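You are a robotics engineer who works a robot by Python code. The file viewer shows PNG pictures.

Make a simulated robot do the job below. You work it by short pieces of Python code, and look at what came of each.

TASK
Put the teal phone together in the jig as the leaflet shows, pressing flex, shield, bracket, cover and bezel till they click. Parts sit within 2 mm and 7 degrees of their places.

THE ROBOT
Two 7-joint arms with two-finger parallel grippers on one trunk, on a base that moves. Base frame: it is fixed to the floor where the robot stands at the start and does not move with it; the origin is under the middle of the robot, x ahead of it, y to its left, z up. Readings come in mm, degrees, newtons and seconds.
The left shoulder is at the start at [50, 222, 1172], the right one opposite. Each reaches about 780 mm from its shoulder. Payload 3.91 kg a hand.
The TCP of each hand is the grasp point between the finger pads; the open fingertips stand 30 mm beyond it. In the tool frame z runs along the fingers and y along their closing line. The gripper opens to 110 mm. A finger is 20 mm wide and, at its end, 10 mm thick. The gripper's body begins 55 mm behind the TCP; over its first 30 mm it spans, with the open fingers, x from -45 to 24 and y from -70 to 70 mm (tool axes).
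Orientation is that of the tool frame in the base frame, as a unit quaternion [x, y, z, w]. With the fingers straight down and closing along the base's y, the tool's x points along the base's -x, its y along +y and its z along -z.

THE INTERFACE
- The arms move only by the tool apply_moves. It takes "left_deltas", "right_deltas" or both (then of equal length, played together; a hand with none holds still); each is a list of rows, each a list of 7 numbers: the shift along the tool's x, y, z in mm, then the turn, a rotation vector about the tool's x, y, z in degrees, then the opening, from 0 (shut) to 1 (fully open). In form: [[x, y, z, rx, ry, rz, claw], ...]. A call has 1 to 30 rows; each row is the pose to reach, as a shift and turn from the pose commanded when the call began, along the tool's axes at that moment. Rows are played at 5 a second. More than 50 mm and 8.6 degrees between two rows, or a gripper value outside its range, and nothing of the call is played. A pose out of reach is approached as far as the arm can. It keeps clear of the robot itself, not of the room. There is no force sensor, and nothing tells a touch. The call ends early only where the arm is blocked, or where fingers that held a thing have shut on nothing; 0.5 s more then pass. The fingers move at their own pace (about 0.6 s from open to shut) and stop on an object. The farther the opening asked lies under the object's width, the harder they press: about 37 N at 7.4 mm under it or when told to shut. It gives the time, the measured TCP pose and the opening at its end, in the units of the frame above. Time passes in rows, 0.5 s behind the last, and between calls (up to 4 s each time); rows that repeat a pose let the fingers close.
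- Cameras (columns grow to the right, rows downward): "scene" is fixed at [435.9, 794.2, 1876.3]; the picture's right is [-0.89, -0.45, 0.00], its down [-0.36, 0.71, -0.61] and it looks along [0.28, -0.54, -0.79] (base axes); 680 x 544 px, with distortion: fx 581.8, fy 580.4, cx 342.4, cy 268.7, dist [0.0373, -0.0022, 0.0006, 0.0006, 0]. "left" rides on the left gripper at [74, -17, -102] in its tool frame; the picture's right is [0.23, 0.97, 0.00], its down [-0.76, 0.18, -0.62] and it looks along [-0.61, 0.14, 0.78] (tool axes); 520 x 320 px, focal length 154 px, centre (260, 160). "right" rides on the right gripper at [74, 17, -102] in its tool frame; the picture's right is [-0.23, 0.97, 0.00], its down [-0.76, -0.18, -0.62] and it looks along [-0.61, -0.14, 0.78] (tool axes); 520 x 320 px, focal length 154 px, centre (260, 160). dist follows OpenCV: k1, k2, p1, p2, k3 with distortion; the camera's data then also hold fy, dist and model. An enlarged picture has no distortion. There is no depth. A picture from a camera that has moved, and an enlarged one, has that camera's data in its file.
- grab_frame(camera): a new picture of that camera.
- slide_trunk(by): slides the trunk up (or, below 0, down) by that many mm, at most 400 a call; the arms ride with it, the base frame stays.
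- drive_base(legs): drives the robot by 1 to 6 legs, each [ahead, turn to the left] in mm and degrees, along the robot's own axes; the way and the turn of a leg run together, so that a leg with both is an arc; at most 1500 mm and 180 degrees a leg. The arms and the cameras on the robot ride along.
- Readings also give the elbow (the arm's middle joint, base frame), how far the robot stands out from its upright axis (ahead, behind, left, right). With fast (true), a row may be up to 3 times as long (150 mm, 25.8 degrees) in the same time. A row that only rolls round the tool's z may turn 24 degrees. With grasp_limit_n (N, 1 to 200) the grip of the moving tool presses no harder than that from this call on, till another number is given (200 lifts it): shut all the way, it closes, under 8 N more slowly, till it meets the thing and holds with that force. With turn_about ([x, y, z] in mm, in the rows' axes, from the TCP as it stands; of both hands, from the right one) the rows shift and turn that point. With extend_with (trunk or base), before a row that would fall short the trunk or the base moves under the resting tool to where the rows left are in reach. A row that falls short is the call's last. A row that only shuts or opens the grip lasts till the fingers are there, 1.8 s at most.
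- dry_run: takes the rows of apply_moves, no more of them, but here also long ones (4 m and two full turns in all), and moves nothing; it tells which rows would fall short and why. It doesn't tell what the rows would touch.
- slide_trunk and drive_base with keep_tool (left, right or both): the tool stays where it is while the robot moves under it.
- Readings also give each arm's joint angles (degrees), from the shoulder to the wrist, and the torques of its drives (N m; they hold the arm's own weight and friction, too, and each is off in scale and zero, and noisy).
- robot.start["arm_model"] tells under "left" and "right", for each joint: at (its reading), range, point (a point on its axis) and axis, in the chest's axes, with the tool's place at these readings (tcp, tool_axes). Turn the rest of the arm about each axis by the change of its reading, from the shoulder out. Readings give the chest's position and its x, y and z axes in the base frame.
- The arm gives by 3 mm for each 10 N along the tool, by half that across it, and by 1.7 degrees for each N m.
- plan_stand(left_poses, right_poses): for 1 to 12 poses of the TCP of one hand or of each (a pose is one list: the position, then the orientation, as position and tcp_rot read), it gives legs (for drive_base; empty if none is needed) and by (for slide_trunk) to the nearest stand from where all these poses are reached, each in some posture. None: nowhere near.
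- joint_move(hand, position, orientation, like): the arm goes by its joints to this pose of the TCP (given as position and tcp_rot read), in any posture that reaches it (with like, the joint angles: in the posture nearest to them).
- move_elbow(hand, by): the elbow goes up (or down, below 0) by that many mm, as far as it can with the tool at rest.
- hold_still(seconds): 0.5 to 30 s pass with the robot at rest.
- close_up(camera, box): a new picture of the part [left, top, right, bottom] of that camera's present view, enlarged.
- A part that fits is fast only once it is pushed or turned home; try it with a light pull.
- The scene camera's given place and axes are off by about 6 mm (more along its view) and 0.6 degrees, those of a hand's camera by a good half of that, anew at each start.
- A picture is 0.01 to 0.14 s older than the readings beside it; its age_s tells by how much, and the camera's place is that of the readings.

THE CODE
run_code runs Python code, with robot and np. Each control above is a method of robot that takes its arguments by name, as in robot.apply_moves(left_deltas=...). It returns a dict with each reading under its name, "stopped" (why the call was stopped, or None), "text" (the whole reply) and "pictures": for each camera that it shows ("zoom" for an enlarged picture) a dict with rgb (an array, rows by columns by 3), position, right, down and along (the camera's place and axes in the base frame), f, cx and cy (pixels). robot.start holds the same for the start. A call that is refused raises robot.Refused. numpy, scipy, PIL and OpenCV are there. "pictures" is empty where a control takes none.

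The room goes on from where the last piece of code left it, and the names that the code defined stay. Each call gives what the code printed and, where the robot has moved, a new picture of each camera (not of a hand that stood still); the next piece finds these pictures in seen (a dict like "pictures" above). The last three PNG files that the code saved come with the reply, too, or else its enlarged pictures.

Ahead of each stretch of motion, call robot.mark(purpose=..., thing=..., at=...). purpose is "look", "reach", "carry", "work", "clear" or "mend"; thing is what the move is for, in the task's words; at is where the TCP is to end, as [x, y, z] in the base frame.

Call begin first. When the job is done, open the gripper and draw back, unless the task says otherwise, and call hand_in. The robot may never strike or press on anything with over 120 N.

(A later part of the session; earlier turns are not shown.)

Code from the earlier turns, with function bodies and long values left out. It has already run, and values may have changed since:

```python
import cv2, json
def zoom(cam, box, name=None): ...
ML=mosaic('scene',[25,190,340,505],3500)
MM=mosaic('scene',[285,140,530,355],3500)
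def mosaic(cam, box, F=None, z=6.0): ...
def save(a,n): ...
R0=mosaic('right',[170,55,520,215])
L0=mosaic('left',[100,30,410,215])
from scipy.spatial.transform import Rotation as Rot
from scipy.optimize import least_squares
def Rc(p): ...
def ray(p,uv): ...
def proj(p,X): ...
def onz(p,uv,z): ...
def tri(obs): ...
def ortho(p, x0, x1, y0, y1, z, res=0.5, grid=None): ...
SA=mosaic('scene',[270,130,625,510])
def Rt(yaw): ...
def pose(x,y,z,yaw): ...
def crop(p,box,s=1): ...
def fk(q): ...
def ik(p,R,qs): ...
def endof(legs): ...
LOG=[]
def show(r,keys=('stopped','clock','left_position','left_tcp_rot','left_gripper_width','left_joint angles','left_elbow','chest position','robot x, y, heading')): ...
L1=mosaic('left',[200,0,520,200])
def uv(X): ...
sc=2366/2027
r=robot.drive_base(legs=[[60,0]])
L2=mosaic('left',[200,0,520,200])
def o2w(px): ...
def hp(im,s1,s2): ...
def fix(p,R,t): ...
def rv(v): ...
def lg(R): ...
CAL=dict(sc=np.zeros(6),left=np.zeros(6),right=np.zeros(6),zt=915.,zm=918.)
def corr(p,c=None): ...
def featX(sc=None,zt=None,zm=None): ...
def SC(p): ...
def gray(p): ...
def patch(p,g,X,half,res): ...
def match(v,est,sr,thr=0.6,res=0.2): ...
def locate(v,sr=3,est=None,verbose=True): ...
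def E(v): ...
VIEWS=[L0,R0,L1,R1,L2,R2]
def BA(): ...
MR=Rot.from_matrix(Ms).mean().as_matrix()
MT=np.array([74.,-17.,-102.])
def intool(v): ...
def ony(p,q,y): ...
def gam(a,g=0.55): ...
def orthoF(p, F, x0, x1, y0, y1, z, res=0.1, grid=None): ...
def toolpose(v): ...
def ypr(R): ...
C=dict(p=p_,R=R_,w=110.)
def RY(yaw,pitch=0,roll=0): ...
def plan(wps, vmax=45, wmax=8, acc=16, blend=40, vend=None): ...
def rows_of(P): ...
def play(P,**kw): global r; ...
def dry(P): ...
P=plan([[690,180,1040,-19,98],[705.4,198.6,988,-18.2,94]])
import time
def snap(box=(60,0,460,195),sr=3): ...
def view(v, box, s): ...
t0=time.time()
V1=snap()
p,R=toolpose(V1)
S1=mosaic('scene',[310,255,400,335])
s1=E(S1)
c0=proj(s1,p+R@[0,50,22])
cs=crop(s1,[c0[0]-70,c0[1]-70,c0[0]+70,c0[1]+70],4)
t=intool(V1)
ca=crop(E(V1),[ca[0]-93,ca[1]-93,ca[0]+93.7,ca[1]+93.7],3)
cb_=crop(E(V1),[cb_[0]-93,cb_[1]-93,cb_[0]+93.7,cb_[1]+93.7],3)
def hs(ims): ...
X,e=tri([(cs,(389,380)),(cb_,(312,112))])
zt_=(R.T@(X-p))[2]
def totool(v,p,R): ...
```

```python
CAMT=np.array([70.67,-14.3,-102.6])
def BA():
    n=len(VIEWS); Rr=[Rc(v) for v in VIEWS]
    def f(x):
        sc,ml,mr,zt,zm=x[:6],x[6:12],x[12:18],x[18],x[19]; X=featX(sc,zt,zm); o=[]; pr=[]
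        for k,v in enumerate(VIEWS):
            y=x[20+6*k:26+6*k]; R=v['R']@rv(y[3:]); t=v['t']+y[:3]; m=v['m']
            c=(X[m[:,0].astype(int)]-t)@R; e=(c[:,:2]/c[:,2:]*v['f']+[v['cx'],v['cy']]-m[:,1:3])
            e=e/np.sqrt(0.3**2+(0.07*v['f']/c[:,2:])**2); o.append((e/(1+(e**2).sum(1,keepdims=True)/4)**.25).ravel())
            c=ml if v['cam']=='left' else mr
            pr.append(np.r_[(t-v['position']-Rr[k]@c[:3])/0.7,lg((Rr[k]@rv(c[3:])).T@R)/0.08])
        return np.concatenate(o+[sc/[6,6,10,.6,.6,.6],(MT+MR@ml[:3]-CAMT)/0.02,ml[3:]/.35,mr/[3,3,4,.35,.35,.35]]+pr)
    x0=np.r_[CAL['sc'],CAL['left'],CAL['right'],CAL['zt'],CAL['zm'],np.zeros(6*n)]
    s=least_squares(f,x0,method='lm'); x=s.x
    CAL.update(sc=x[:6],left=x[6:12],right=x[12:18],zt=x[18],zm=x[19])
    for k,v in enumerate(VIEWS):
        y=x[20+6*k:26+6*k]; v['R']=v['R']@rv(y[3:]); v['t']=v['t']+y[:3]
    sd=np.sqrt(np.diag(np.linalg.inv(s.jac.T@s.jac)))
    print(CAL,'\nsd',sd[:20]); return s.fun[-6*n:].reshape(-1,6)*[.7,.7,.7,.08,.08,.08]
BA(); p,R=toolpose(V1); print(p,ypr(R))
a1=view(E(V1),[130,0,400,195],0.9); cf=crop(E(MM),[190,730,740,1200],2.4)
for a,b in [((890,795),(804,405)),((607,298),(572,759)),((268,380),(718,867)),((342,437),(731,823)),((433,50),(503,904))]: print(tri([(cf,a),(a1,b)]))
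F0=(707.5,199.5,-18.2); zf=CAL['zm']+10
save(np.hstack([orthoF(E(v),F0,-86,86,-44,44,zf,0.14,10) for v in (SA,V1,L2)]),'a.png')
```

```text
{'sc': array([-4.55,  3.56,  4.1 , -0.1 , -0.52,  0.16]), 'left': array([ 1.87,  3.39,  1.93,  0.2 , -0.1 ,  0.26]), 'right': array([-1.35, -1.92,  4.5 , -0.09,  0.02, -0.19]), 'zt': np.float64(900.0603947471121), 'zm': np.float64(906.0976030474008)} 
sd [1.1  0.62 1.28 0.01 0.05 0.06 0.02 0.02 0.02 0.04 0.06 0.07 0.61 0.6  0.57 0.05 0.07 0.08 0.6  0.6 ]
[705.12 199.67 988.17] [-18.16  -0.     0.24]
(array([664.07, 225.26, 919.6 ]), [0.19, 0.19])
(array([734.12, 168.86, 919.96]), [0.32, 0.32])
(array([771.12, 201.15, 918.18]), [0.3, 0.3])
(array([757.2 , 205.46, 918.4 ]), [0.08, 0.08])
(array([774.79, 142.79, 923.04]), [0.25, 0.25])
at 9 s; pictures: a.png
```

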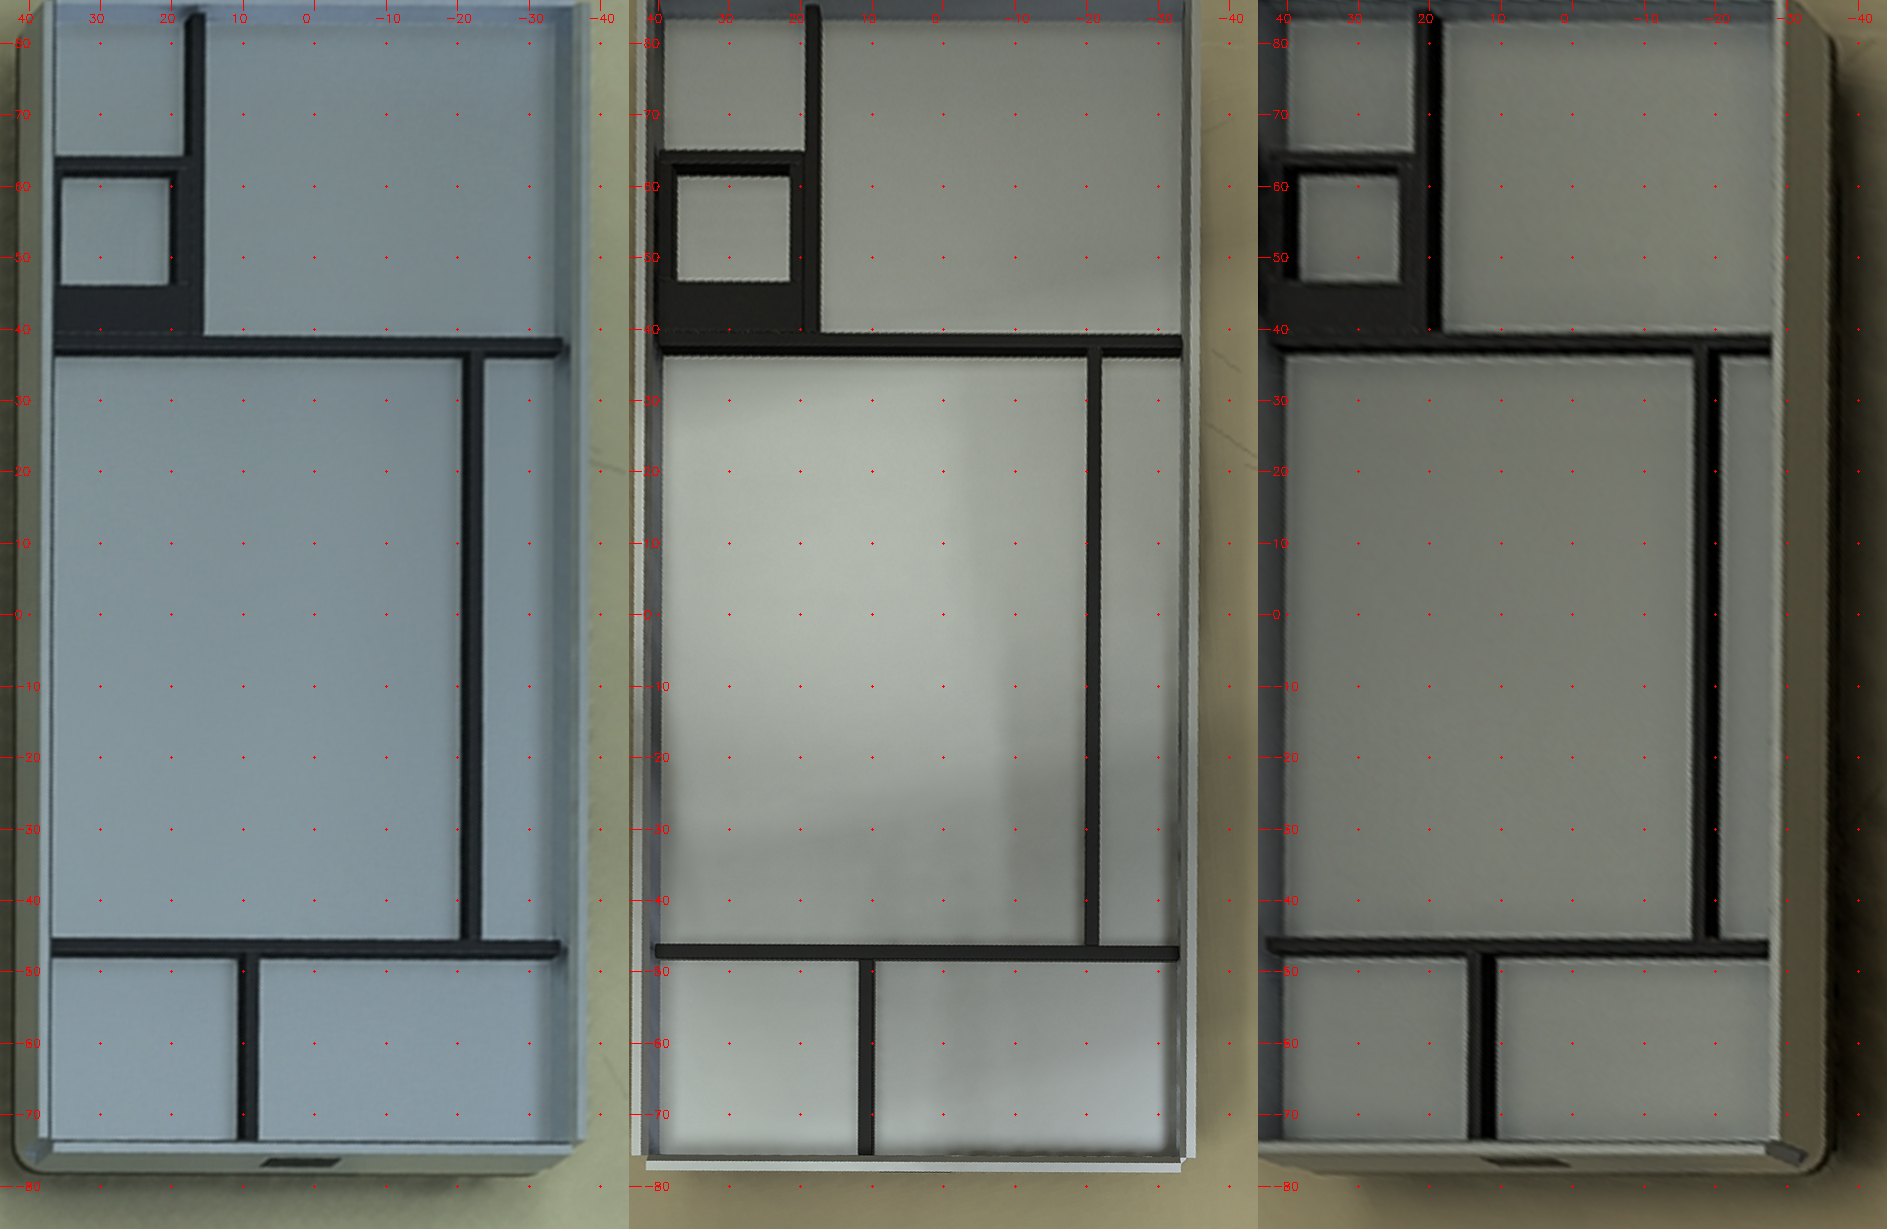

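```python
def RZ(a): return Rot.from_euler('z',a,degrees=True).as_matrix()
def PR(P): return Rot.from_euler('ZYX',[P['yaw'],P.get('pitch',0),P.get('roll',0)],degrees=True).as_matrix()
def PT_(P): return np.array([P['x'],P['y'],P['z']])
def local(v,P):
    R=PR(P); return fix(v,R.T@Rc(v),R.T@(v['position']-PT_(P)))
def fimg(v): return np.sqrt(v['rgb'].astype(np.float32))*16
def measure(v,im,seg,rng,minG=2.0):
    # seg=(A,B,n,pol): pol=+1 brighter on the side n points to, -1 darker, 0 any, or an RGB direction
    A,B,n3,pol=[np.asarray(s,float) for s in seg[:4]]
    out=[]; H,W=im.shape[:2]
    if min((A-v['position'])@v['along'],(B-v['position'])@v['along'])<10: return out
    L=np.linalg.norm(proj(v,A)-proj(v,B)); k=int(np.clip(L/22,1,12))
    for j in range(k):
        Xa=A+(B-A)*j/k; Xb=A+(B-A)*(j+1)/k; a=proj(v,Xa); b=proj(v,Xb)
        if min(a.min(),b.min())<12 or max(a[0],b[0])>W-12 or max(a[1],b[1])>H-12: continue
        if 'mask' in v and any(v['mask'][int(q[1]),int(q[0])] for q in (a,b,(a+b)/2)): continue
        d=(b-a)/np.linalg.norm(b-a); n=np.array([-d[1],d[0]]); Xm=(Xa+Xb)/2
        if (proj(v,Xm+n3*.5)-proj(v,Xm))@n<0: n=-n
        ppm=v['f']/((Xm-v['position'])@v['along']); rp=max(rng*ppm,1.6)
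        o=np.arange(-np.ceil(rp)-2,np.ceil(rp)+2.01,0.25); s=np.linspace(0,1,int(np.clip(np.linalg.norm(b-a),5,50)))
        U=(a[None,None]+s[:,None,None]*(b-a)+o[None,:,None]*n).astype(np.float32)
        pr=cv2.remap(im,U[...,0],U[...,1],cv2.INTER_CUBIC).mean(0); g=np.zeros_like(pr); g[3:-3]=(pr[6:]-pr[:-6])/1.5
        G=np.linalg.norm(g,axis=1)/1.73 if pol.ndim==0 and pol==0 else (g.mean(1)*pol if pol.ndim==0 else g@pol/np.linalg.norm(pol))
        i=int((G*np.exp(-.5*(o/rp)**2)*(abs(o)<=rp)).argmax())
        while 4<i<len(o)-5 and max(G[i-1],G[i+1])>G[i]: i+=1 if G[i+1]>G[i-1] else -1
        if G[i]<minG or i<=4 or i>=len(o)-5: continue
        oo=o[i]+0.5*(G[i-2]-G[i+2])/(2*(G[i-2]-2*G[i]+G[i+2])-1e-9)
        out.append(((a+b)/2+oo*n,G[i]))
    return out
def fit(model,P,free,views,rngs=(1.5,0.7,0.4),prior=None,verbose=True,minG=2.0):
    P=dict(P); P0=dict(P); ims=[fimg(v) for v in views]; prior=prior or {}
    for rng in rngs:
        obs=[]; cams=[]
        for k,v in enumerate(views):
            lv=local(v,P); cams.append(lv['position']); o=[]
            for j,sg in enumerate(model(P,lv['position'])):
                if sg is not None: o+=[(j,*q) for q,_ in measure(lv,ims[k],sg,rng,minG)]
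            obs.append(np.array(o).reshape(-1,3))
        def f(x):
            Q=dict(P); Q.update(zip(free,x)); res=[]
            for k,v in enumerate(views):
                if not len(obs[k]): continue
                lv=local(v,Q); sg=model(Q,cams[k]); J=obs[k][:,0].astype(int)
                a=proj(lv,[sg[j][0] for j in J]); b=proj(lv,[sg[j][1] for j in J]); d=(b-a)/np.linalg.norm(b-a,axis=1)[:,None]; e=obs[k][:,1:]-a
                res.append(d[:,0]*e[:,1]-d[:,1]*e[:,0])
            return np.concatenate(res+[[(Q[n]-P0[n])/prior.get(n,5)*0.4 for n in free]])
        s=least_squares(f,[P[n] for n in free],loss='soft_l1',f_scale=0.4); s=least_squares(f,s.x,loss='cauchy',f_scale=0.7); P.update(zip(free,map(float,s.x)))
    e=abs(s.fun[:-len(free)]); sd=0.4*np.sqrt(np.diag(np.linalg.pinv(s.jac.T@s.jac)))
    if verbose: print('fit n=%s med=%.2f out=%d |'%([len(o) for o in obs],np.median(e),(e>1.5).sum()),' '.join('%s=%.2f(%.2f)'%(n,P[n],d) for n,d in zip(free,sd)))
    return P
def draw(v,items,pad=25,size=700,g=0.8,box=None):
    U=[]
    for model,P in items:
        lv=local(v,P); U+=[proj(lv,[s[0],s[1]]) for s in model(P,lv['position']) if s is not None]
    A=np.concatenate(U); H,W=v['rgb'].shape[:2]
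    lo=np.maximum(A.min(0)-pad,0); hi=np.minimum(A.max(0)+pad,[W,H])
    if box is not None: lo,hi=np.array(box[:2]),np.array(box[2:])
    s=size/max(hi-lo); im=gam(crop(v,[*lo,*hi],s)['rgb'],g)
    for u in U:
        a,b=(u-lo)*s; n=max(2,int(np.linalg.norm(b-a)/7))
        for t in np.linspace(0,1,min(n,400)):
            q=a+(b-a)*t
            if 0<=q[0]<im.shape[1]-1 and 0<=q[1]<im.shape[0]-1: cv2.circle(im,(int(q[0]*16),int(q[1]*16)),10,(255,0,0),-1,cv2.LINE_AA,4)
    return im
def ex(c,x,y0,y1,sg,zlo,zhi,pol=0):  # outline edge of a face at x, facing sg
    z=zlo if (c[0]-x)*sg>0 else zhi; return ([x,y0,z],[x,y1,z],[sg,0,0],pol)
def ey(c,y,x0,x1,sg,zlo,zhi,pol=0):
    z=zlo if (c[1]-y)*sg>0 else zhi; return ([x0,y,z],[x1,y,z],[0,sg,0],pol)
def m_ribs(P,c):
    h=P['hr']; w=P['wr']/2; S=[]
    S+=[ex(c,P['xa']+w,-20,32,1,0,h,1),ex(c,P['xa']-w,-32,5,-1,0,h,1),ex(c,P['xa']-w,11,32,-1,0,h,1)]
    S+=[ex(c,P['xb']-w,-20,32,-1,0,h,1),ex(c,P['xb']+w,-32,12,1,0,h,1)]
    S+=[ey(c,P['ya']+s*w,-47,30,s,0,h,1) for s in (1,-1)]
    S+=[ey(c,P['yb']+s*w,-74,-54,s,0,h,1) for s in (1,-1)]
    S+=[ey(c,P['yc']-w,36,75,-1,0,h,1),ey(c,P['yc']+w,62,75,1,0,h,1)]
    S+=[ex(c,P['xg'],19,32,1,0,h,1)]
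    for s in (1,-1):
        S+=[ex(c,P['xr']+s*P['rr'],P['yr']-5,P['yr']+5,-s,0,h,1),ey(c,P['yr']+s*P['rr'],P['xr']-5,P['xr']+5,-s,0,h,1)]
    return S
def m_rim(P,c):
    a,b,h=P['a'],P['b'],P['hw']; S=[]
    for s in (1,-1):
        S+=[ex(c,s*a,-b+3,b-3,s,h,h,-1) if s<0 else ex(c,s*a,-b+3,b-3,s,h,h,[1,1,-2]),ey(c,s*b,-a+3,a-3,s,h,h,[0,0,-1])]
    return S
def m_frame(P,c): return m_ribs(P,c)+m_rim(P,c)
c0=np.array([707.5,199.5,0])+RZ(-18.2)@[4.4,2.9,0]
FR=dict(x=c0[0],y=c0[1],z=918.2,yaw=-18.4,hr=2,wr=2,xa=-50.8,xb=32.9,ya=-23.7,yb=7.6,yc=15.2,xg=59.2,xr=49.2,yr=26.2,rr=8,a=80,b=37.8,hw=5)
FR=fit(m_frame,FR,list(FR),[E(V1),E(SA),E(L2),E(L1)])
save(hs([draw(E(V1),[(m_frame,FR)],size=1000),draw(E(SA),[(m_frame,FR)],size=1000)]),'a.png')
```

```text
fit n=[141, 96, 85, 84] med=0.10 out=5 | x=712.68(0.02) y=201.12(0.01) z=917.48(0.04) yaw=-18.45(0.01) hr=1.86(0.06) wr=1.98(0.02) xa=-52.12(0.03) xb=31.91(0.04) ya=-24.03(0.02) yb=6.99(0.03) yc=15.01(0.04) xg=57.93(0.08) xr=47.92(0.07) yr=25.99(0.06) rr=8.01(0.05) a=80.04(0.02) b=38.09(0.01) hw=4.90(0.05)
at 9 s; pictures: a.png
```

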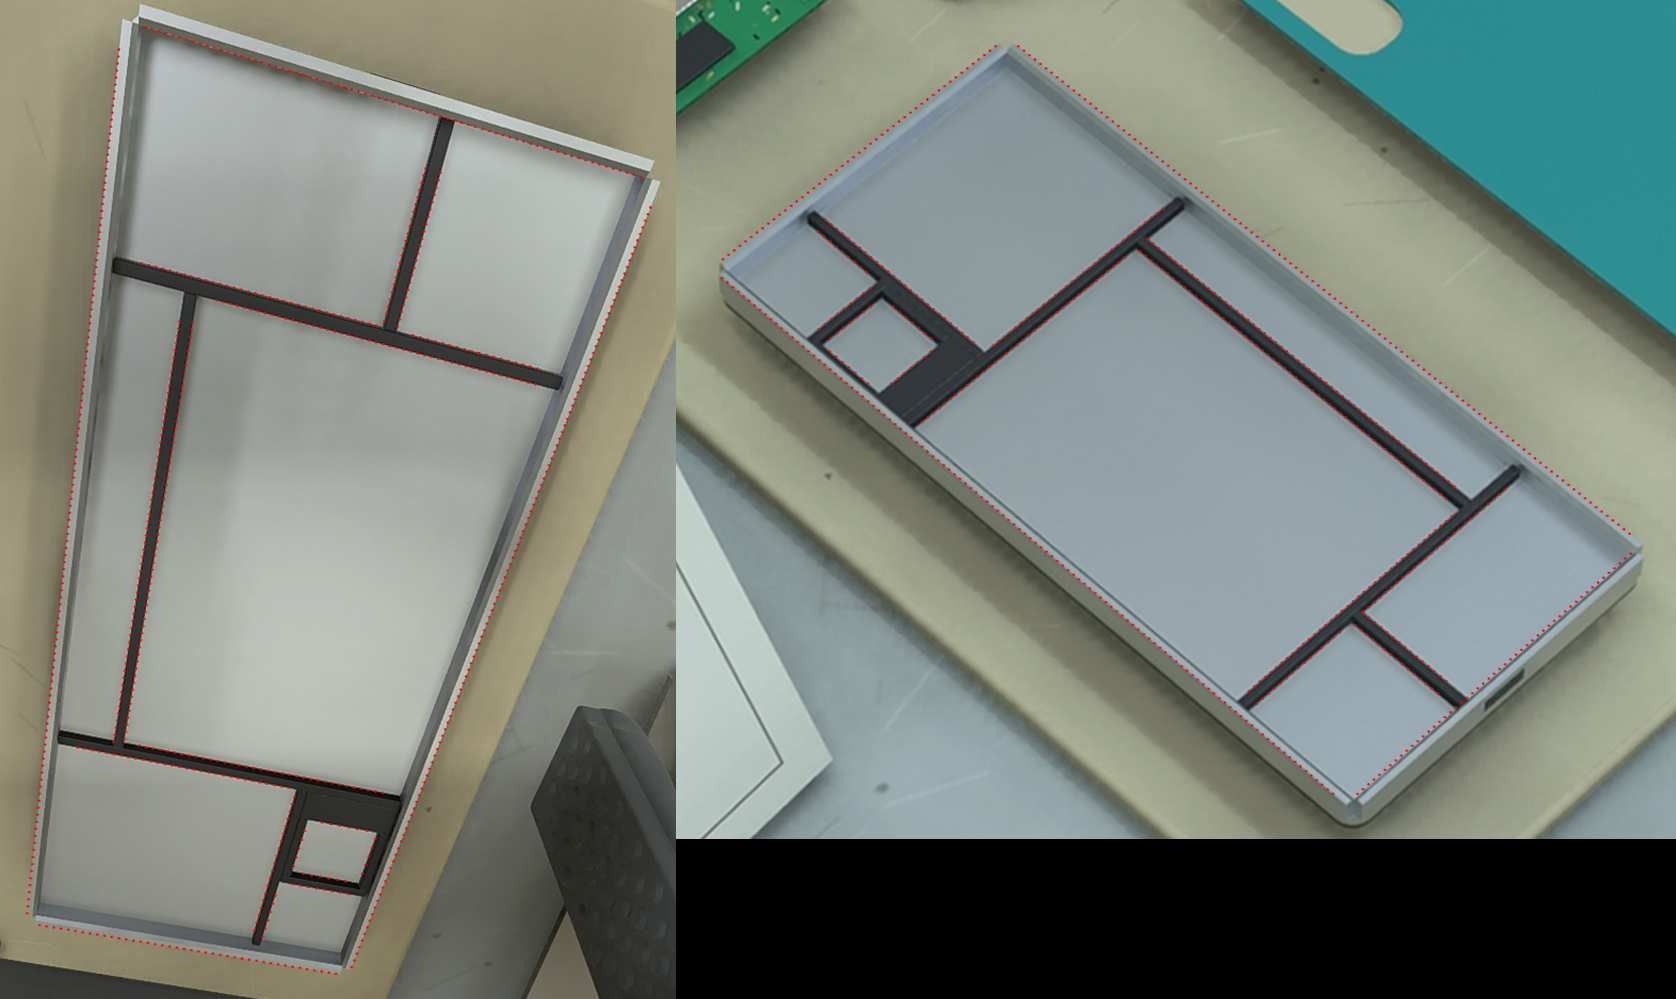

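```python
FR.update(hr=1.9,wr=2,xa=-52,xb=32,ya=-24,yb=7,yc=15,xg=58,xr=48,yr=26,rr=8,a=80,b=38.05,hw=5)
FR=fit(m_ribs,FR,['x','y','z','yaw'],[E(V1),E(SA),E(L2),E(L1)])
OFF=np.zeros(7); OFFLOG=[]
def setoff(v):
    global OFF
    p,R=toolpose(v); d=(ypr(R)-ypr(v['C']['R'])+180)%360-180
    OFF=np.r_[p-v['C']['p'],d[0],0,d[1],d[2]]; OFFLOG.append((v['C'],OFF))
def W_(x,y,z,yaw,w,pitch=0,roll=0): return np.array([x,y,z,yaw,w,pitch,roll],float)-OFF
def mark(purpose,thing,w): robot.mark(purpose=purpose,thing=thing,at=[float(a) for a in w[:3]])
setoff(V1)
w=W_(FR['x'],FR['y'],943.5,FR['yaw'],88)
mark('reach','phone frame',w)
P=plan([w],vend=10); wc=w.copy(); wc[4]=0
play(list(P)+[wc],grasp_limit_n=20)
V2=snap()
F2=fit(m_ribs,FR,['x','y','z','yaw','pitch','roll'] if FR.update(pitch=0,roll=0) is None else [],[E(V2)])
save(draw(E(V2),[(m_ribs,F2)],size=900,pad=150),'a.png')
```

```text
fit n=[94, 55, 50, 47] med=0.10 out=0 | x=712.56(0.01) y=201.14(0.01) z=917.48(0.02) yaw=-18.45(0.01)
rows 5 cmd [712.83 200.08 943.33] -18.48 | read [712.1, 202.3, 944.2] [-18.42   0.     0.  ] w 75.5 q [104.5, 98.8, -109.0, 86.7, 88.1, -85.1, 9.0] tq [3.09, -5.28, 7.7, 0.93, 0.03, -0.01, -0.05] chest [101.2, -70.2, 1172.9]
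locate n=55 med=0.34 px; shift from reported [-0.4   0.5  -1.06] [-0.01 -0.04  0.02]
seen tool [711.55 202.32 943.5 ] [-18.45  -0.15  -0.12]  minus cmd [-1.28  2.24  0.17] [ 0.04 -0.15  0.11]
fit n=[108] med=0.11 out=2 | x=712.68(0.02) y=201.76(0.01) z=917.61(0.07) yaw=-18.41(0.02) pitch=0.10(0.08) roll=-0.11(0.08)
at 11 s; pictures: scene, left, a.png
```

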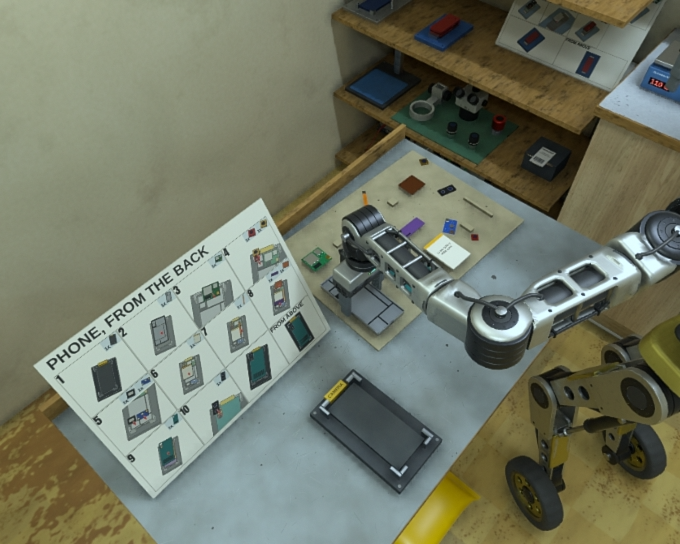

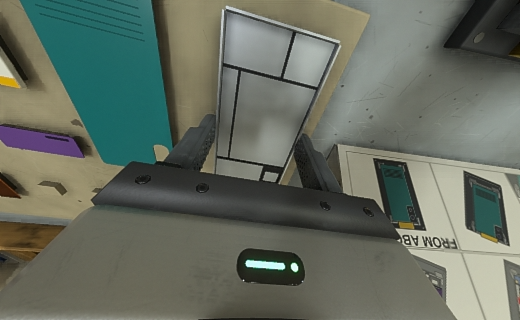

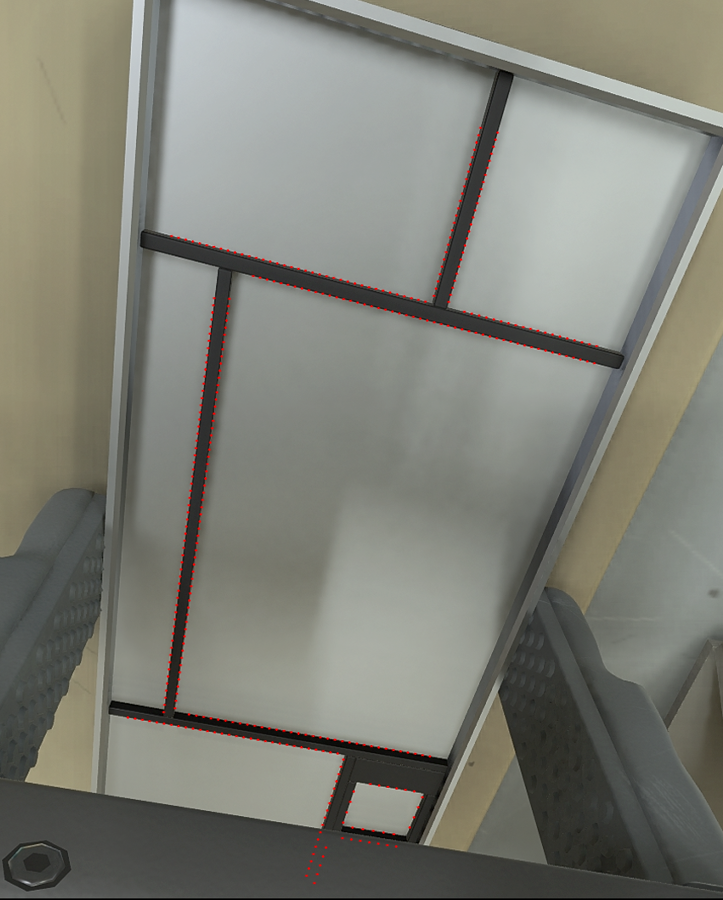

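```python
def inhand(v,P):
    p,R=toolpose(v); return R.T@(PT_(P)-p),R.T@PR(P)
print(inhand(V2,F2)[0])
def m_jig(P,c):
    S=[]; A,B=P['A'],P['B']; zb=P['zb']; h=P['hp']
    for s in (1,-1):
        # bed top edges
        S+=[([s*P['ba'],-18,0],[s*P['ba'],18,0],[s,0,0],-1),([-55,s*P['bb'],0],[55,s*P['bb'],0],[0,s,0],-1)]
        for t in (1,-1):
            # outer top edges of the corner posts
            S+=[([t*67,s*P['pb'],h],[t*83,s*P['pb'],h],[0,s,0],-1),([t*P['pa'],s*26,h],[t*P['pa'],s*36,h],[t,0,0],-1)]
            n=8
            for k in range(n):
                a0,a1=2*np.pi*(k-.3)/n,2*np.pi*(k+.3)/n; am=(a0+a1)/2
                S.append(([t*P['sa']+P['sr']*np.cos(a0),s*P['sb']+P['sr']*np.sin(a0),zb],[t*P['sa']+P['sr']*np.cos(a1),s*P['sb']+P['sr']*np.sin(a1),zb],[np.cos(am),np.sin(am),0],-1))
    return S
r0=E(R0); ml=E(ML)
s1_=tri([(ml,(1915*sc,1523*sc)),(r0,(2036,227))]); print(s1_)
s2_=onz(ml,(1480*sc,1150*sc),s1_[0][2]); s3_=onz(r0,(1798,219),s1_[0][2]); print(s2_,s3_)
bed=tri([(ml,(1682*sc,995*sc)),(r0,(1570,553))]); print(bed)
post=tri([(ml,(1868*sc,1434*sc)),(r0,(2005,302))]); print(post)
cj=(s2_+s3_)/2; d=s2_-s1_[0]
JG=dict(x=cj[0],y=cj[1],z=924.,yaw=np.degrees(np.arctan2(d[1],d[0])),A=98,B=56,zb=s1_[0][2]-924,hp=post[0][2]-924,ba=77,bb=35,pa=85,pb=44,sa=np.linalg.norm(d)/2,sb=np.linalg.norm(s3_-s1_[0])/2,sr=2.5)
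print(JG, PR(JG).T@(post[0]-PT_(JG)))
JG=fit(m_jig,JG,['x','y','z','yaw','zb','hp','ba','bb','pa','pb','sa','sb','sr'],[E(SA),E(R0),E(L1),E(V1)],rngs=(2,1,.6))
save(hs([draw(E(SA),[(m_jig,JG)],size=900),draw(E(R0),[(m_jig,JG)],size=900)]),'a.png')
```

```text
[-1.18 -0.12 25.89]
(array([499.19, 500.07, 916.77]), [0.18, 0.18])
[679.19 453.78 916.77] [473.43 401.24 916.77]
(array([639.24, 376.79, 923.43]), [3.61, 3.61])
(array([522.35, 486.8 , 933.08]), [0.33, 0.33])
{'x': np.float64(576.3107291936465), 'y': np.float64(427.5114203498126), 'z': 924.0, 'yaw': np.float64(-14.420621425135126), 'A': 98, 'B': 56, 'zb': np.float64(-7.234588106760498), 'hp': np.float64(9.075392832306875), 'ba': 77, 'bb': 35, 'pa': 85, 'pb': 44, 'sa': np.float64(92.92523018115747), 'sb': np.float64(51.06361362276821), 'sr': 2.5} [-67.03  43.98   9.08]
fit n=[76, 60, 16, 8] med=0.13 out=1 | x=576.42(0.02) y=427.45(0.02) z=923.86(0.04) yaw=-14.51(0.01) zb=-7.24(0.05) hp=12.19(0.07) ba=77.96(0.04) bb=34.98(0.02) pa=87.63(0.05) pb=44.61(0.04) sa=93.02(0.02) sb=51.01(0.03) sr=2.69(0.02)
at 11 s; pictures: a.png
```

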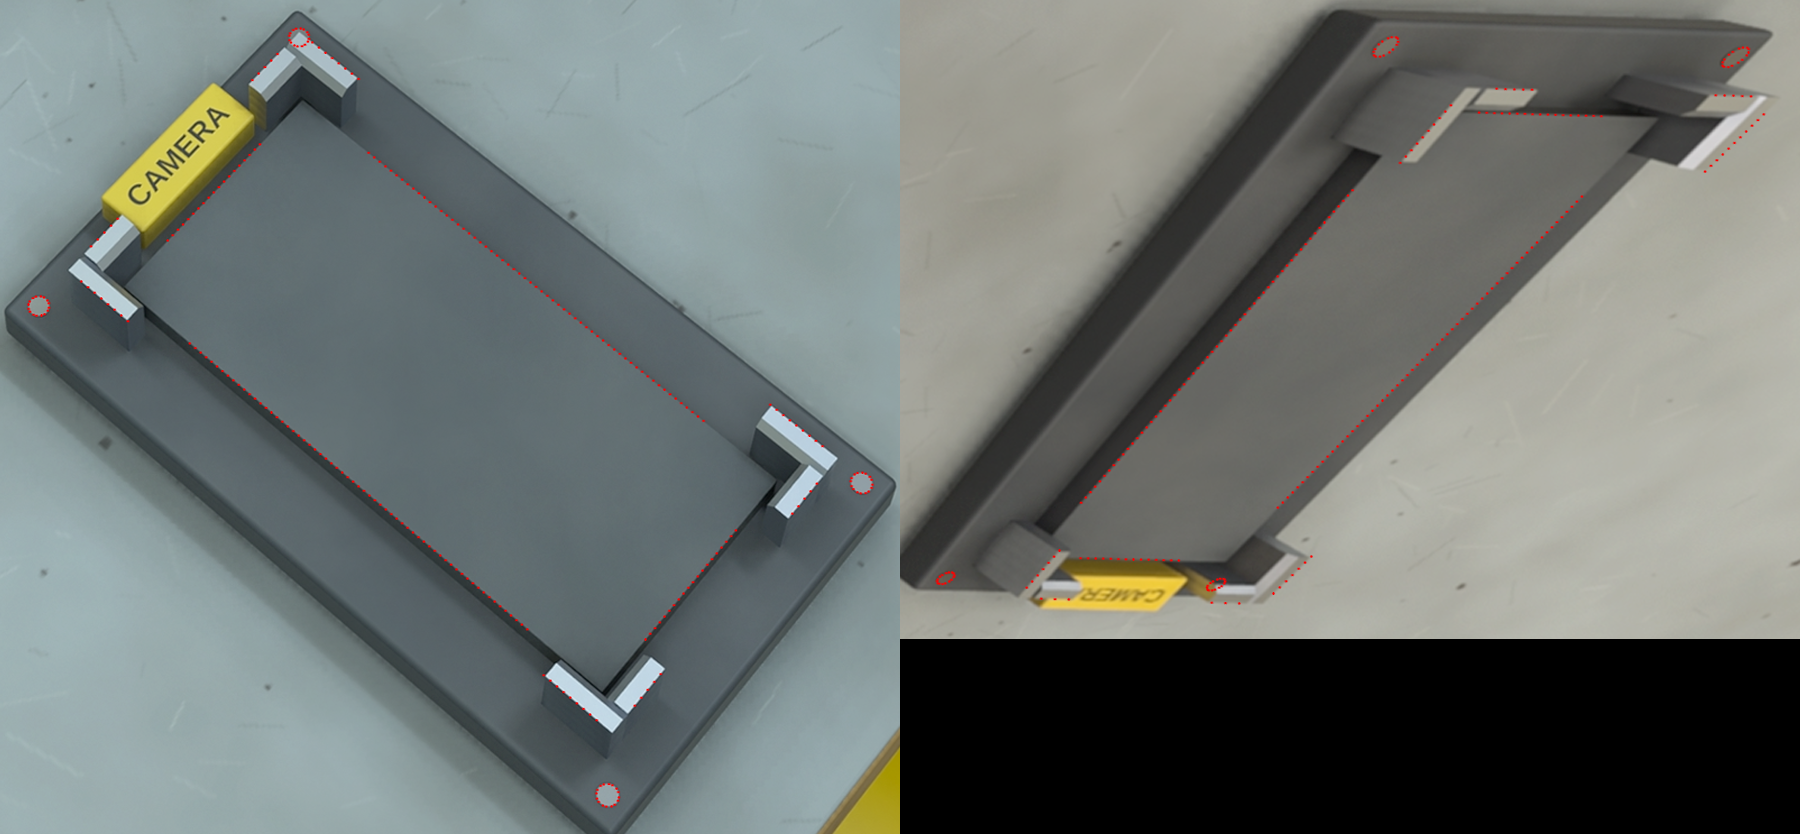

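```python
def placeW(H,T,w,level=True):
    t,Rr=H; R=PR(T)@Rr.T
    a=ypr(R); a[0]+=360*round((C['yaw']-a[0])/360) if 'near' not in T else 360*round((T['near']-a[0])/360)
    if level: a[1:]=0; R=RY(a[0])
    p=PT_(T)-R@t
    return W_(*p,a[0],w,a[1],a[2])
def up(w,dz,op=None):
    w=np.array(w,float); w[2]+=dz
    if op is not None: w[4]=op
    return w
def cur(): 
    a=ypr(C['R']); return np.r_[C['p'],C['yaw'],C['w'],a[1],a[2]]
lv=local(E(L2),FR); print('bottom of frame',[ony(local(crop(E(L1),[300,0,1900,1150],1),FR),q,-38) for q in [(850,742),(900,621)]], ony(local(cf,FR),(400,676),38))
H=inhand(V2,F2)
w=placeW(H,dict(JG,z=946),0)
mark('carry','phone frame',w)
P=plan([up(cur(),50),up(w,25),w],blend=22,vend=10); dry(P); play(P)
V3=snap(box=(60,0,480,195))
def held(v,H,P):
    p,R=toolpose(v); t=p+R@H[0]; a=Rot.from_matrix(R@H[1]).as_euler('ZYX',degrees=True)
    return dict(P,x=t[0],y=t[1],z=t[2],yaw=a[0],pitch=a[1],roll=a[2])
P6=['x','y','z','yaw','pitch','roll']
F3=fit(m_ribs,held(V3,H,F2),P6,[E(V3)]); print(inhand(V3,F3)[0])
save(draw(E(V3),[(m_ribs,F3),(m_jig,JG)],size=1100,pad=50),'a.png')
```

```text
bottom of frame [array([-11.34, -38.  ,  -3.98]), array([-68.3 , -38.  ,  -4.53])] [ 9.39 38.   -4.15]
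every row is in reach
clock: 12.7
left_position: [668.0, 278.1, 996.5]
left_tcp_rot: [0.148, 0.989, -0.001, -0.002]
left_gripper_width: 55.4
left_joint angles: [111.0, 112.0, -98.9, 90.5, 82.4, -100.8, 0.5]
left_joint torques: [0.15, -8.06, 7.99, 1.88, -0.07, -0.11, -0.01]
left_elbow: [392.7, 343.6, 1132.2]
right_position: [290.6, -352.7, 1227.9]
right_tcp_rot: [0.335, 0.942, 0.0, -0.001]
right_gripper_width: 110.1
right_joint angles: [113.8, 29.8, -67.9, 104.5, -58.6, 115.2, -94.0]
right_joint torques: [9.64, 0.65, 2.99, -2.59, 0.13, 0.03, -0.03]
right_elbow: [104.9, -527.4, 1287.0]
left joints allow a turn about the tool's z of: [170.0, -170.0]
trunk travel left (down, up): [-414.0, 69.0]
robot x, y, heading: [101.1, -70.0, -39.0]
stands out: [373.0, 293.0, 689.0, 420.0]
chest position: [101.5, -70.5, 1172.3]
chest axes: [[0.7758, -0.631, -0.0005], [0.631, 0.7758, 0.0], [0.0004, -0.0003, 1.0]]
stopped in row 5 (left hand): the held thing left the tool; the commanded pose is now the measured one
Traceback (most recent call last):
  File "code26", line 18, in <module>
    P=plan([up(cur(),50),up(w,25),w],blend=22,vend=10); dry(P); play(P)
                                                                ~~~~^^^
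  File "code18", line 32, in play
    if r['stopped']: print(r['text']); raise RuntimeError('stopped')
                                       ^^^^^^^^^^^^^^^^^^^^^^^^^^^^^
RuntimeError: stopped
at 13 s; pictures: scene, left
```

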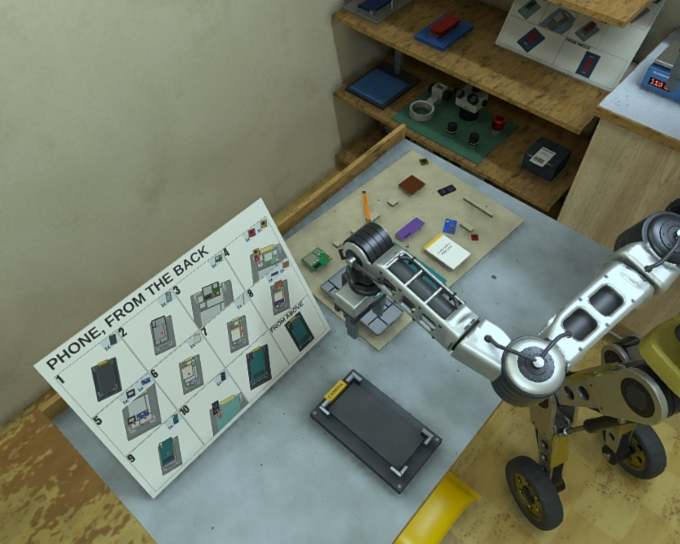

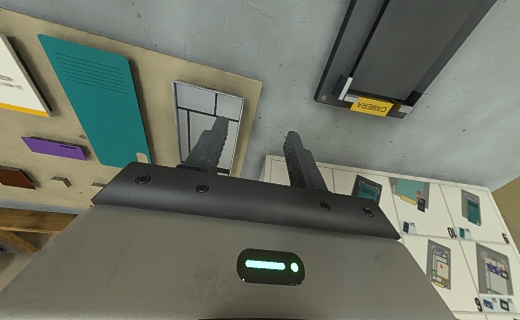

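```python
print(np.array(P))
C.update(p=np.array(r['left_position']),R=Rot.from_quat(r['left_tcp_rot']).as_matrix())
V3=snap(box=(60,0,480,195))
F3=fit(m_ribs,F2,P6 if 'P6' in globals() else ['x','y','z','yaw','pitch','roll'],[E(V3)],rngs=(3,1.5,.7,.4))
S2=mosaic('scene',[310,255,420,350])
save(hs([draw(E(V3),[(m_ribs,F2)],size=800,pad=120),draw(E(S2),[(m_ribs,F2)],size=800,pad=120)]),'a.png')
```

```text
[[712.83 200.08 951.73 -18.48   0.     0.    -0.24]
 [712.7  200.29 975.51 -18.48   0.     0.    -0.24]
 [697.64 225.17 993.7  -18.05   0.     0.    -0.24]
 [674.77 262.95 994.27 -17.4    0.     0.    -0.24]
 [651.9  300.73 994.83 -16.76   0.     0.    -0.24]
 [629.03 338.51 995.4  -16.11   0.     0.    -0.24]
 [606.86 375.13 995.95 -15.48   0.     0.    -0.24]
 [589.13 404.43 996.38 -14.97   0.     0.    -0.24]
 [576.98 424.49 991.38 -14.63   0.     0.    -0.24]
 [575.58 426.79 977.08 -14.59   0.     0.    -0.24]
 [575.58 426.79 971.72 -14.59   0.     0.    -0.24]]
locate n=132 med=0.25 px; shift from reported [-0.41 -0.36 -0.79] [-0.07  0.04  0.06]
seen tool [667.15 278.78 995.59] [-16.94   0.06  -0.16]  minus cmd [-0.85  0.68 -0.91] [ 0.08 -0.15 -0.02]
fit n=[76] med=0.06 out=0 | x=712.62(0.10) y=203.13(0.09) z=917.42(0.17) yaw=-18.38(0.02) pitch=-0.04(0.09) roll=-0.04(0.08)
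at 15 s; pictures: a.png
```

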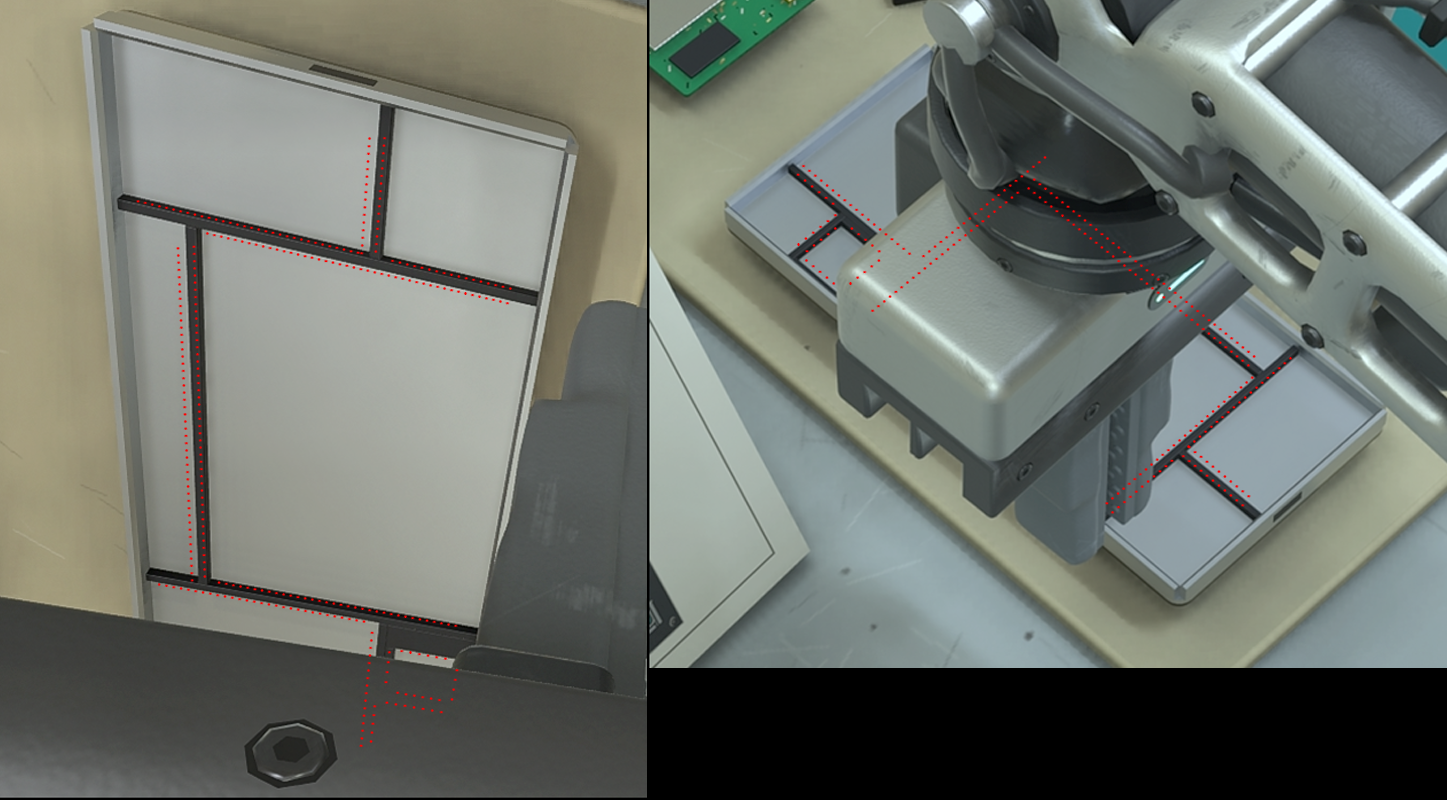

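```python
def held(v,H,P):
    p,R=toolpose(v); t=p+R@H[0]; a=Rot.from_matrix(R@H[1]).as_euler('ZYX',degrees=True)
    return dict(P,x=t[0],y=t[1],z=t[2],yaw=a[0],pitch=a[1],roll=a[2])
P6=['x','y','z','yaw','pitch','roll']
print([(l['clock'],l['left_gripper_width']) for l in LOG])
def resync(v):
    global OFF
    p,R=toolpose(v); C.update(p=p,R=R,yaw=ypr(R)[0]+360*round((C['yaw']-ypr(R)[0])/360)); OFF=np.zeros(7)
resync(V3); C['w']=56
w=W_(F3['x'],F3['y'],939,F3['yaw'],90)
mark('mend','phone frame',w)
P=plan([up(w,45,94),w],blend=20,vend=8); wc=up(w,0,0)
play(list(P)+[wc],grasp_limit_n=20); print(r['clock'])
V2=snap()
F2=fit(m_ribs,F3,P6,[E(V2)]); print(inhand(V2,F2)[0])
for k in range(2): h=robot.hold_still(seconds=0.5); print(h['clock'],h['left_gripper_width'],h['left_joint torques'])
V2=snap()
F2=fit(m_ribs,F3,P6,[E(V2)]); H=inhand(V2,F2); print(H[0])
save(gam(view(V2,[170,95,340,190],1.2)['rgb'],.7),'a.png')
```

```text
[(3.1, 110.0), (6.1, 110.0), (9.5, 95.1), (11.3, 75.5), (12.7, 55.4)]
rows 8 cmd [712.62 203.13 939.  ] -18.38 | read [713.5, 202.5, 940.3] [-18.42   0.38   0.17] w 75.5 q [104.2, 98.3, -109.6, 85.9, 88.3, -84.6, 8.9] tq [3.25, -5.3, 7.61, 1.05, 0.0, -0.02, -0.03] chest [101.2, -70.2, 1172.3]
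17.6
locate n=49 med=0.43 px; shift from reported [-0.78 -0.16 -0.29] [-0.03 -0.1   0.04]
seen tool [713.   202.62 939.47] [-18.37   0.18  -0.02]  minus cmd [ 0.38 -0.51  0.47] [ 0.01  0.18 -0.02]
fit n=[105] med=0.14 out=2 | x=712.37(0.02) y=202.67(0.01) z=917.57(0.07) yaw=-18.36(0.02) pitch=0.08(0.08) roll=-0.12(0.08)
[ 0.55 -0.14 21.9 ]
18.1 75.5 [3.34, -5.36, 7.56, 0.94, 0.01, -0.03, -0.02]
18.7 75.5 [3.19, -5.37, 7.68, 0.9, 0.0, -0.04, -0.02]
locate n=50 med=0.40 px; shift from reported [-0.8  -0.16 -0.29] [-0.03 -0.1   0.05]
seen tool [712.99 202.61 939.48] [-18.37   0.17  -0.02]  minus cmd [ 0.37 -0.52  0.48] [ 0.01  0.17 -0.02]
fit n=[105] med=0.14 out=2 | x=712.36(0.02) y=202.67(0.01) z=917.58(0.07) yaw=-18.36(0.02) pitch=0.07(0.08) roll=-0.12(0.08)
[ 0.55 -0.14 21.9 ]
at 19 s; pictures: scene, left, a.png
```

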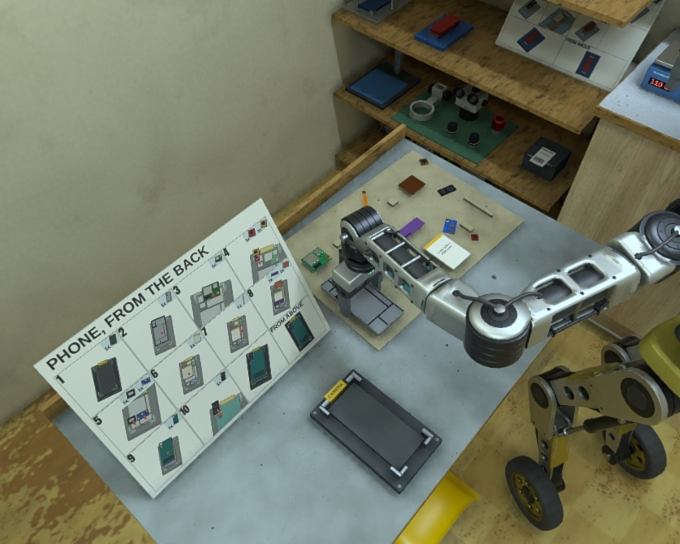

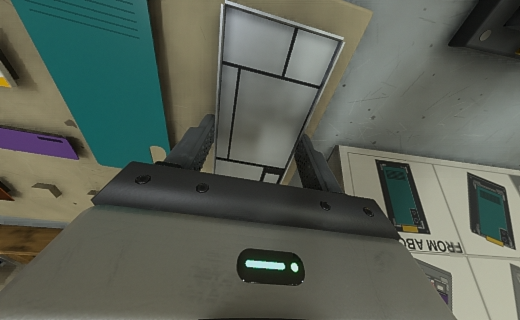

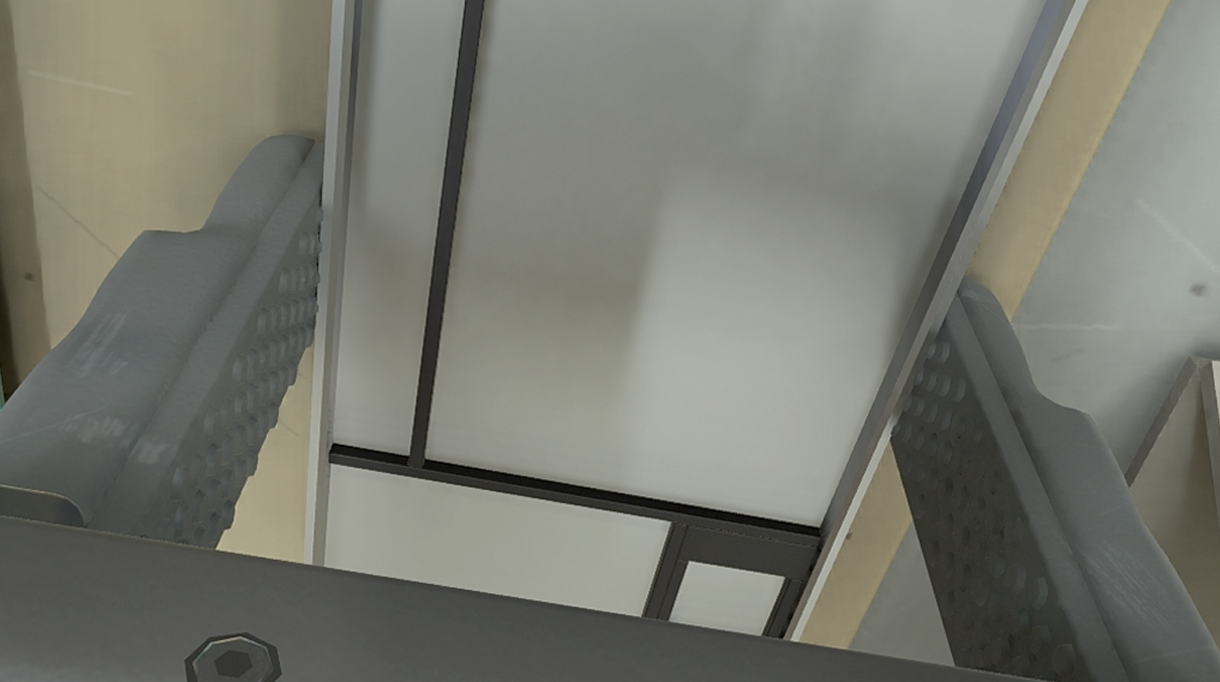

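```python
w=up(cur(),5); mark('carry','phone frame',w)
play(plan([w],acc=3))
V4=snap()
F4=fit(m_ribs,held(V4,H,F2),P6,[E(V4)],rngs=(3,1.5,.7,.4)); print(inhand(V4,F4)[0])
save(draw(E(V4),[(m_ribs,F4)],size=600,pad=100),'a.png')
```

```text
rows 3 cmd [712.62 203.13 944.  ] -18.38 | read [712.5, 203.2, 944.7] [-18.42   0.38   0.17] w 75.5 q [104.4, 98.4, -108.8, 86.1, 88.2, -85.6, 8.9] tq [3.83, -6.48, 8.29, 1.03, 0.04, -0.08, 0.01] chest [101.2, -70.1, 1172.3]
locate n=51 med=0.35 px; shift from reported [ 0.08 -0.55 -0.32] [-0.04 -0.12 -0.04]
seen tool [713.05 202.78 944.24] [-18.38   0.17  -0.04]  minus cmd [ 0.43 -0.35  0.24] [ 0.    0.17 -0.04]
fit n=[105] med=0.13 out=2 | x=712.41(0.02) y=202.82(0.01) z=922.34(0.06) yaw=-18.37(0.02) pitch=0.07(0.08) roll=-0.15(0.08)
[ 0.55 -0.14 21.9 ]
at 20 s; pictures: scene, left, a.png
```

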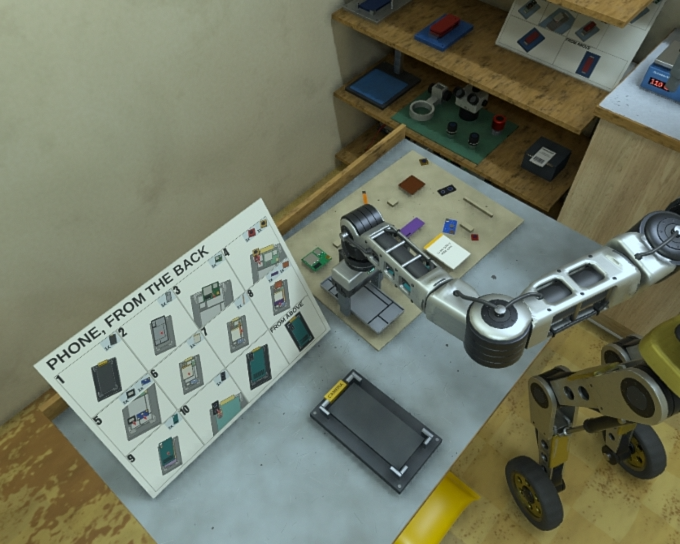

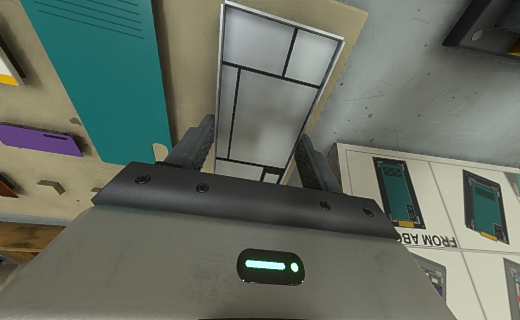

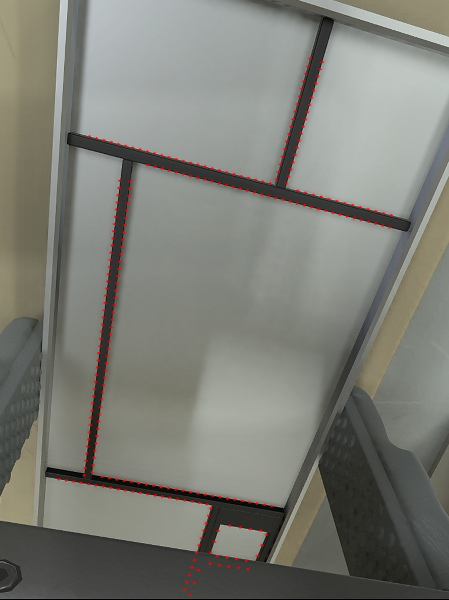

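```python
setoff(V4); H=inhand(V4,F4)
w=placeW(H,dict(JG,z=945),0)
mark('carry','phone frame',w)
P=plan([up(cur(),38),up(w,18),w],blend=18,acc=8,vend=8,vmax=36); play(P)
V3=snap(box=(60,0,480,195))
F3=fit(m_ribs,held(V3,H,F2),P6,[E(V3)]); print(inhand(V3,F3)[0])
def inJ(P,J=None):
    J=J or JG; return np.r_[PR(J).T@(PT_(P)-PT_(J)),Rot.from_matrix(PR(J).T@PR(P)).as_euler('ZYX',degrees=True)]
print('in jig',inJ(F3))
save(draw(E(V3),[(m_ribs,F3),(m_jig,JG)],size=1000,pad=50),'a.png')
```

```text
rows 13 cmd [576.56 427.8  966.67] -14.52 | read [576.9, 427.7, 967.7] [-14.59   0.     0.  ] w 75.5 q [103.4, 130.7, -93.1, 83.3, 80.5, -96.0, -23.2] tq [-3.73, -5.89, 7.81, 1.82, -0.05, 0.01, -0.01] chest [99.6, -68.6, 1173.0]
locate n=58 med=0.30 px; shift from reported [-0.55  0.1  -0.39] [-0.01  0.04 -0.03]
seen tool [575.63 427.87 966.29] [-14.64  -0.08  -0.14]  minus cmd [-0.93  0.08 -0.38] [-0.11  0.09 -0.18]
fit n=[105] med=0.14 out=2 | x=575.10(0.02) y=427.82(0.01) z=944.34(0.05) yaw=-14.63(0.02) pitch=-0.22(0.06) roll=-0.27(0.08)
[ 0.53 -0.13 21.94]
in jig [-1.37  0.03 20.49 -0.12 -0.22 -0.27]
at 23 s; pictures: scene, left, a.png
```

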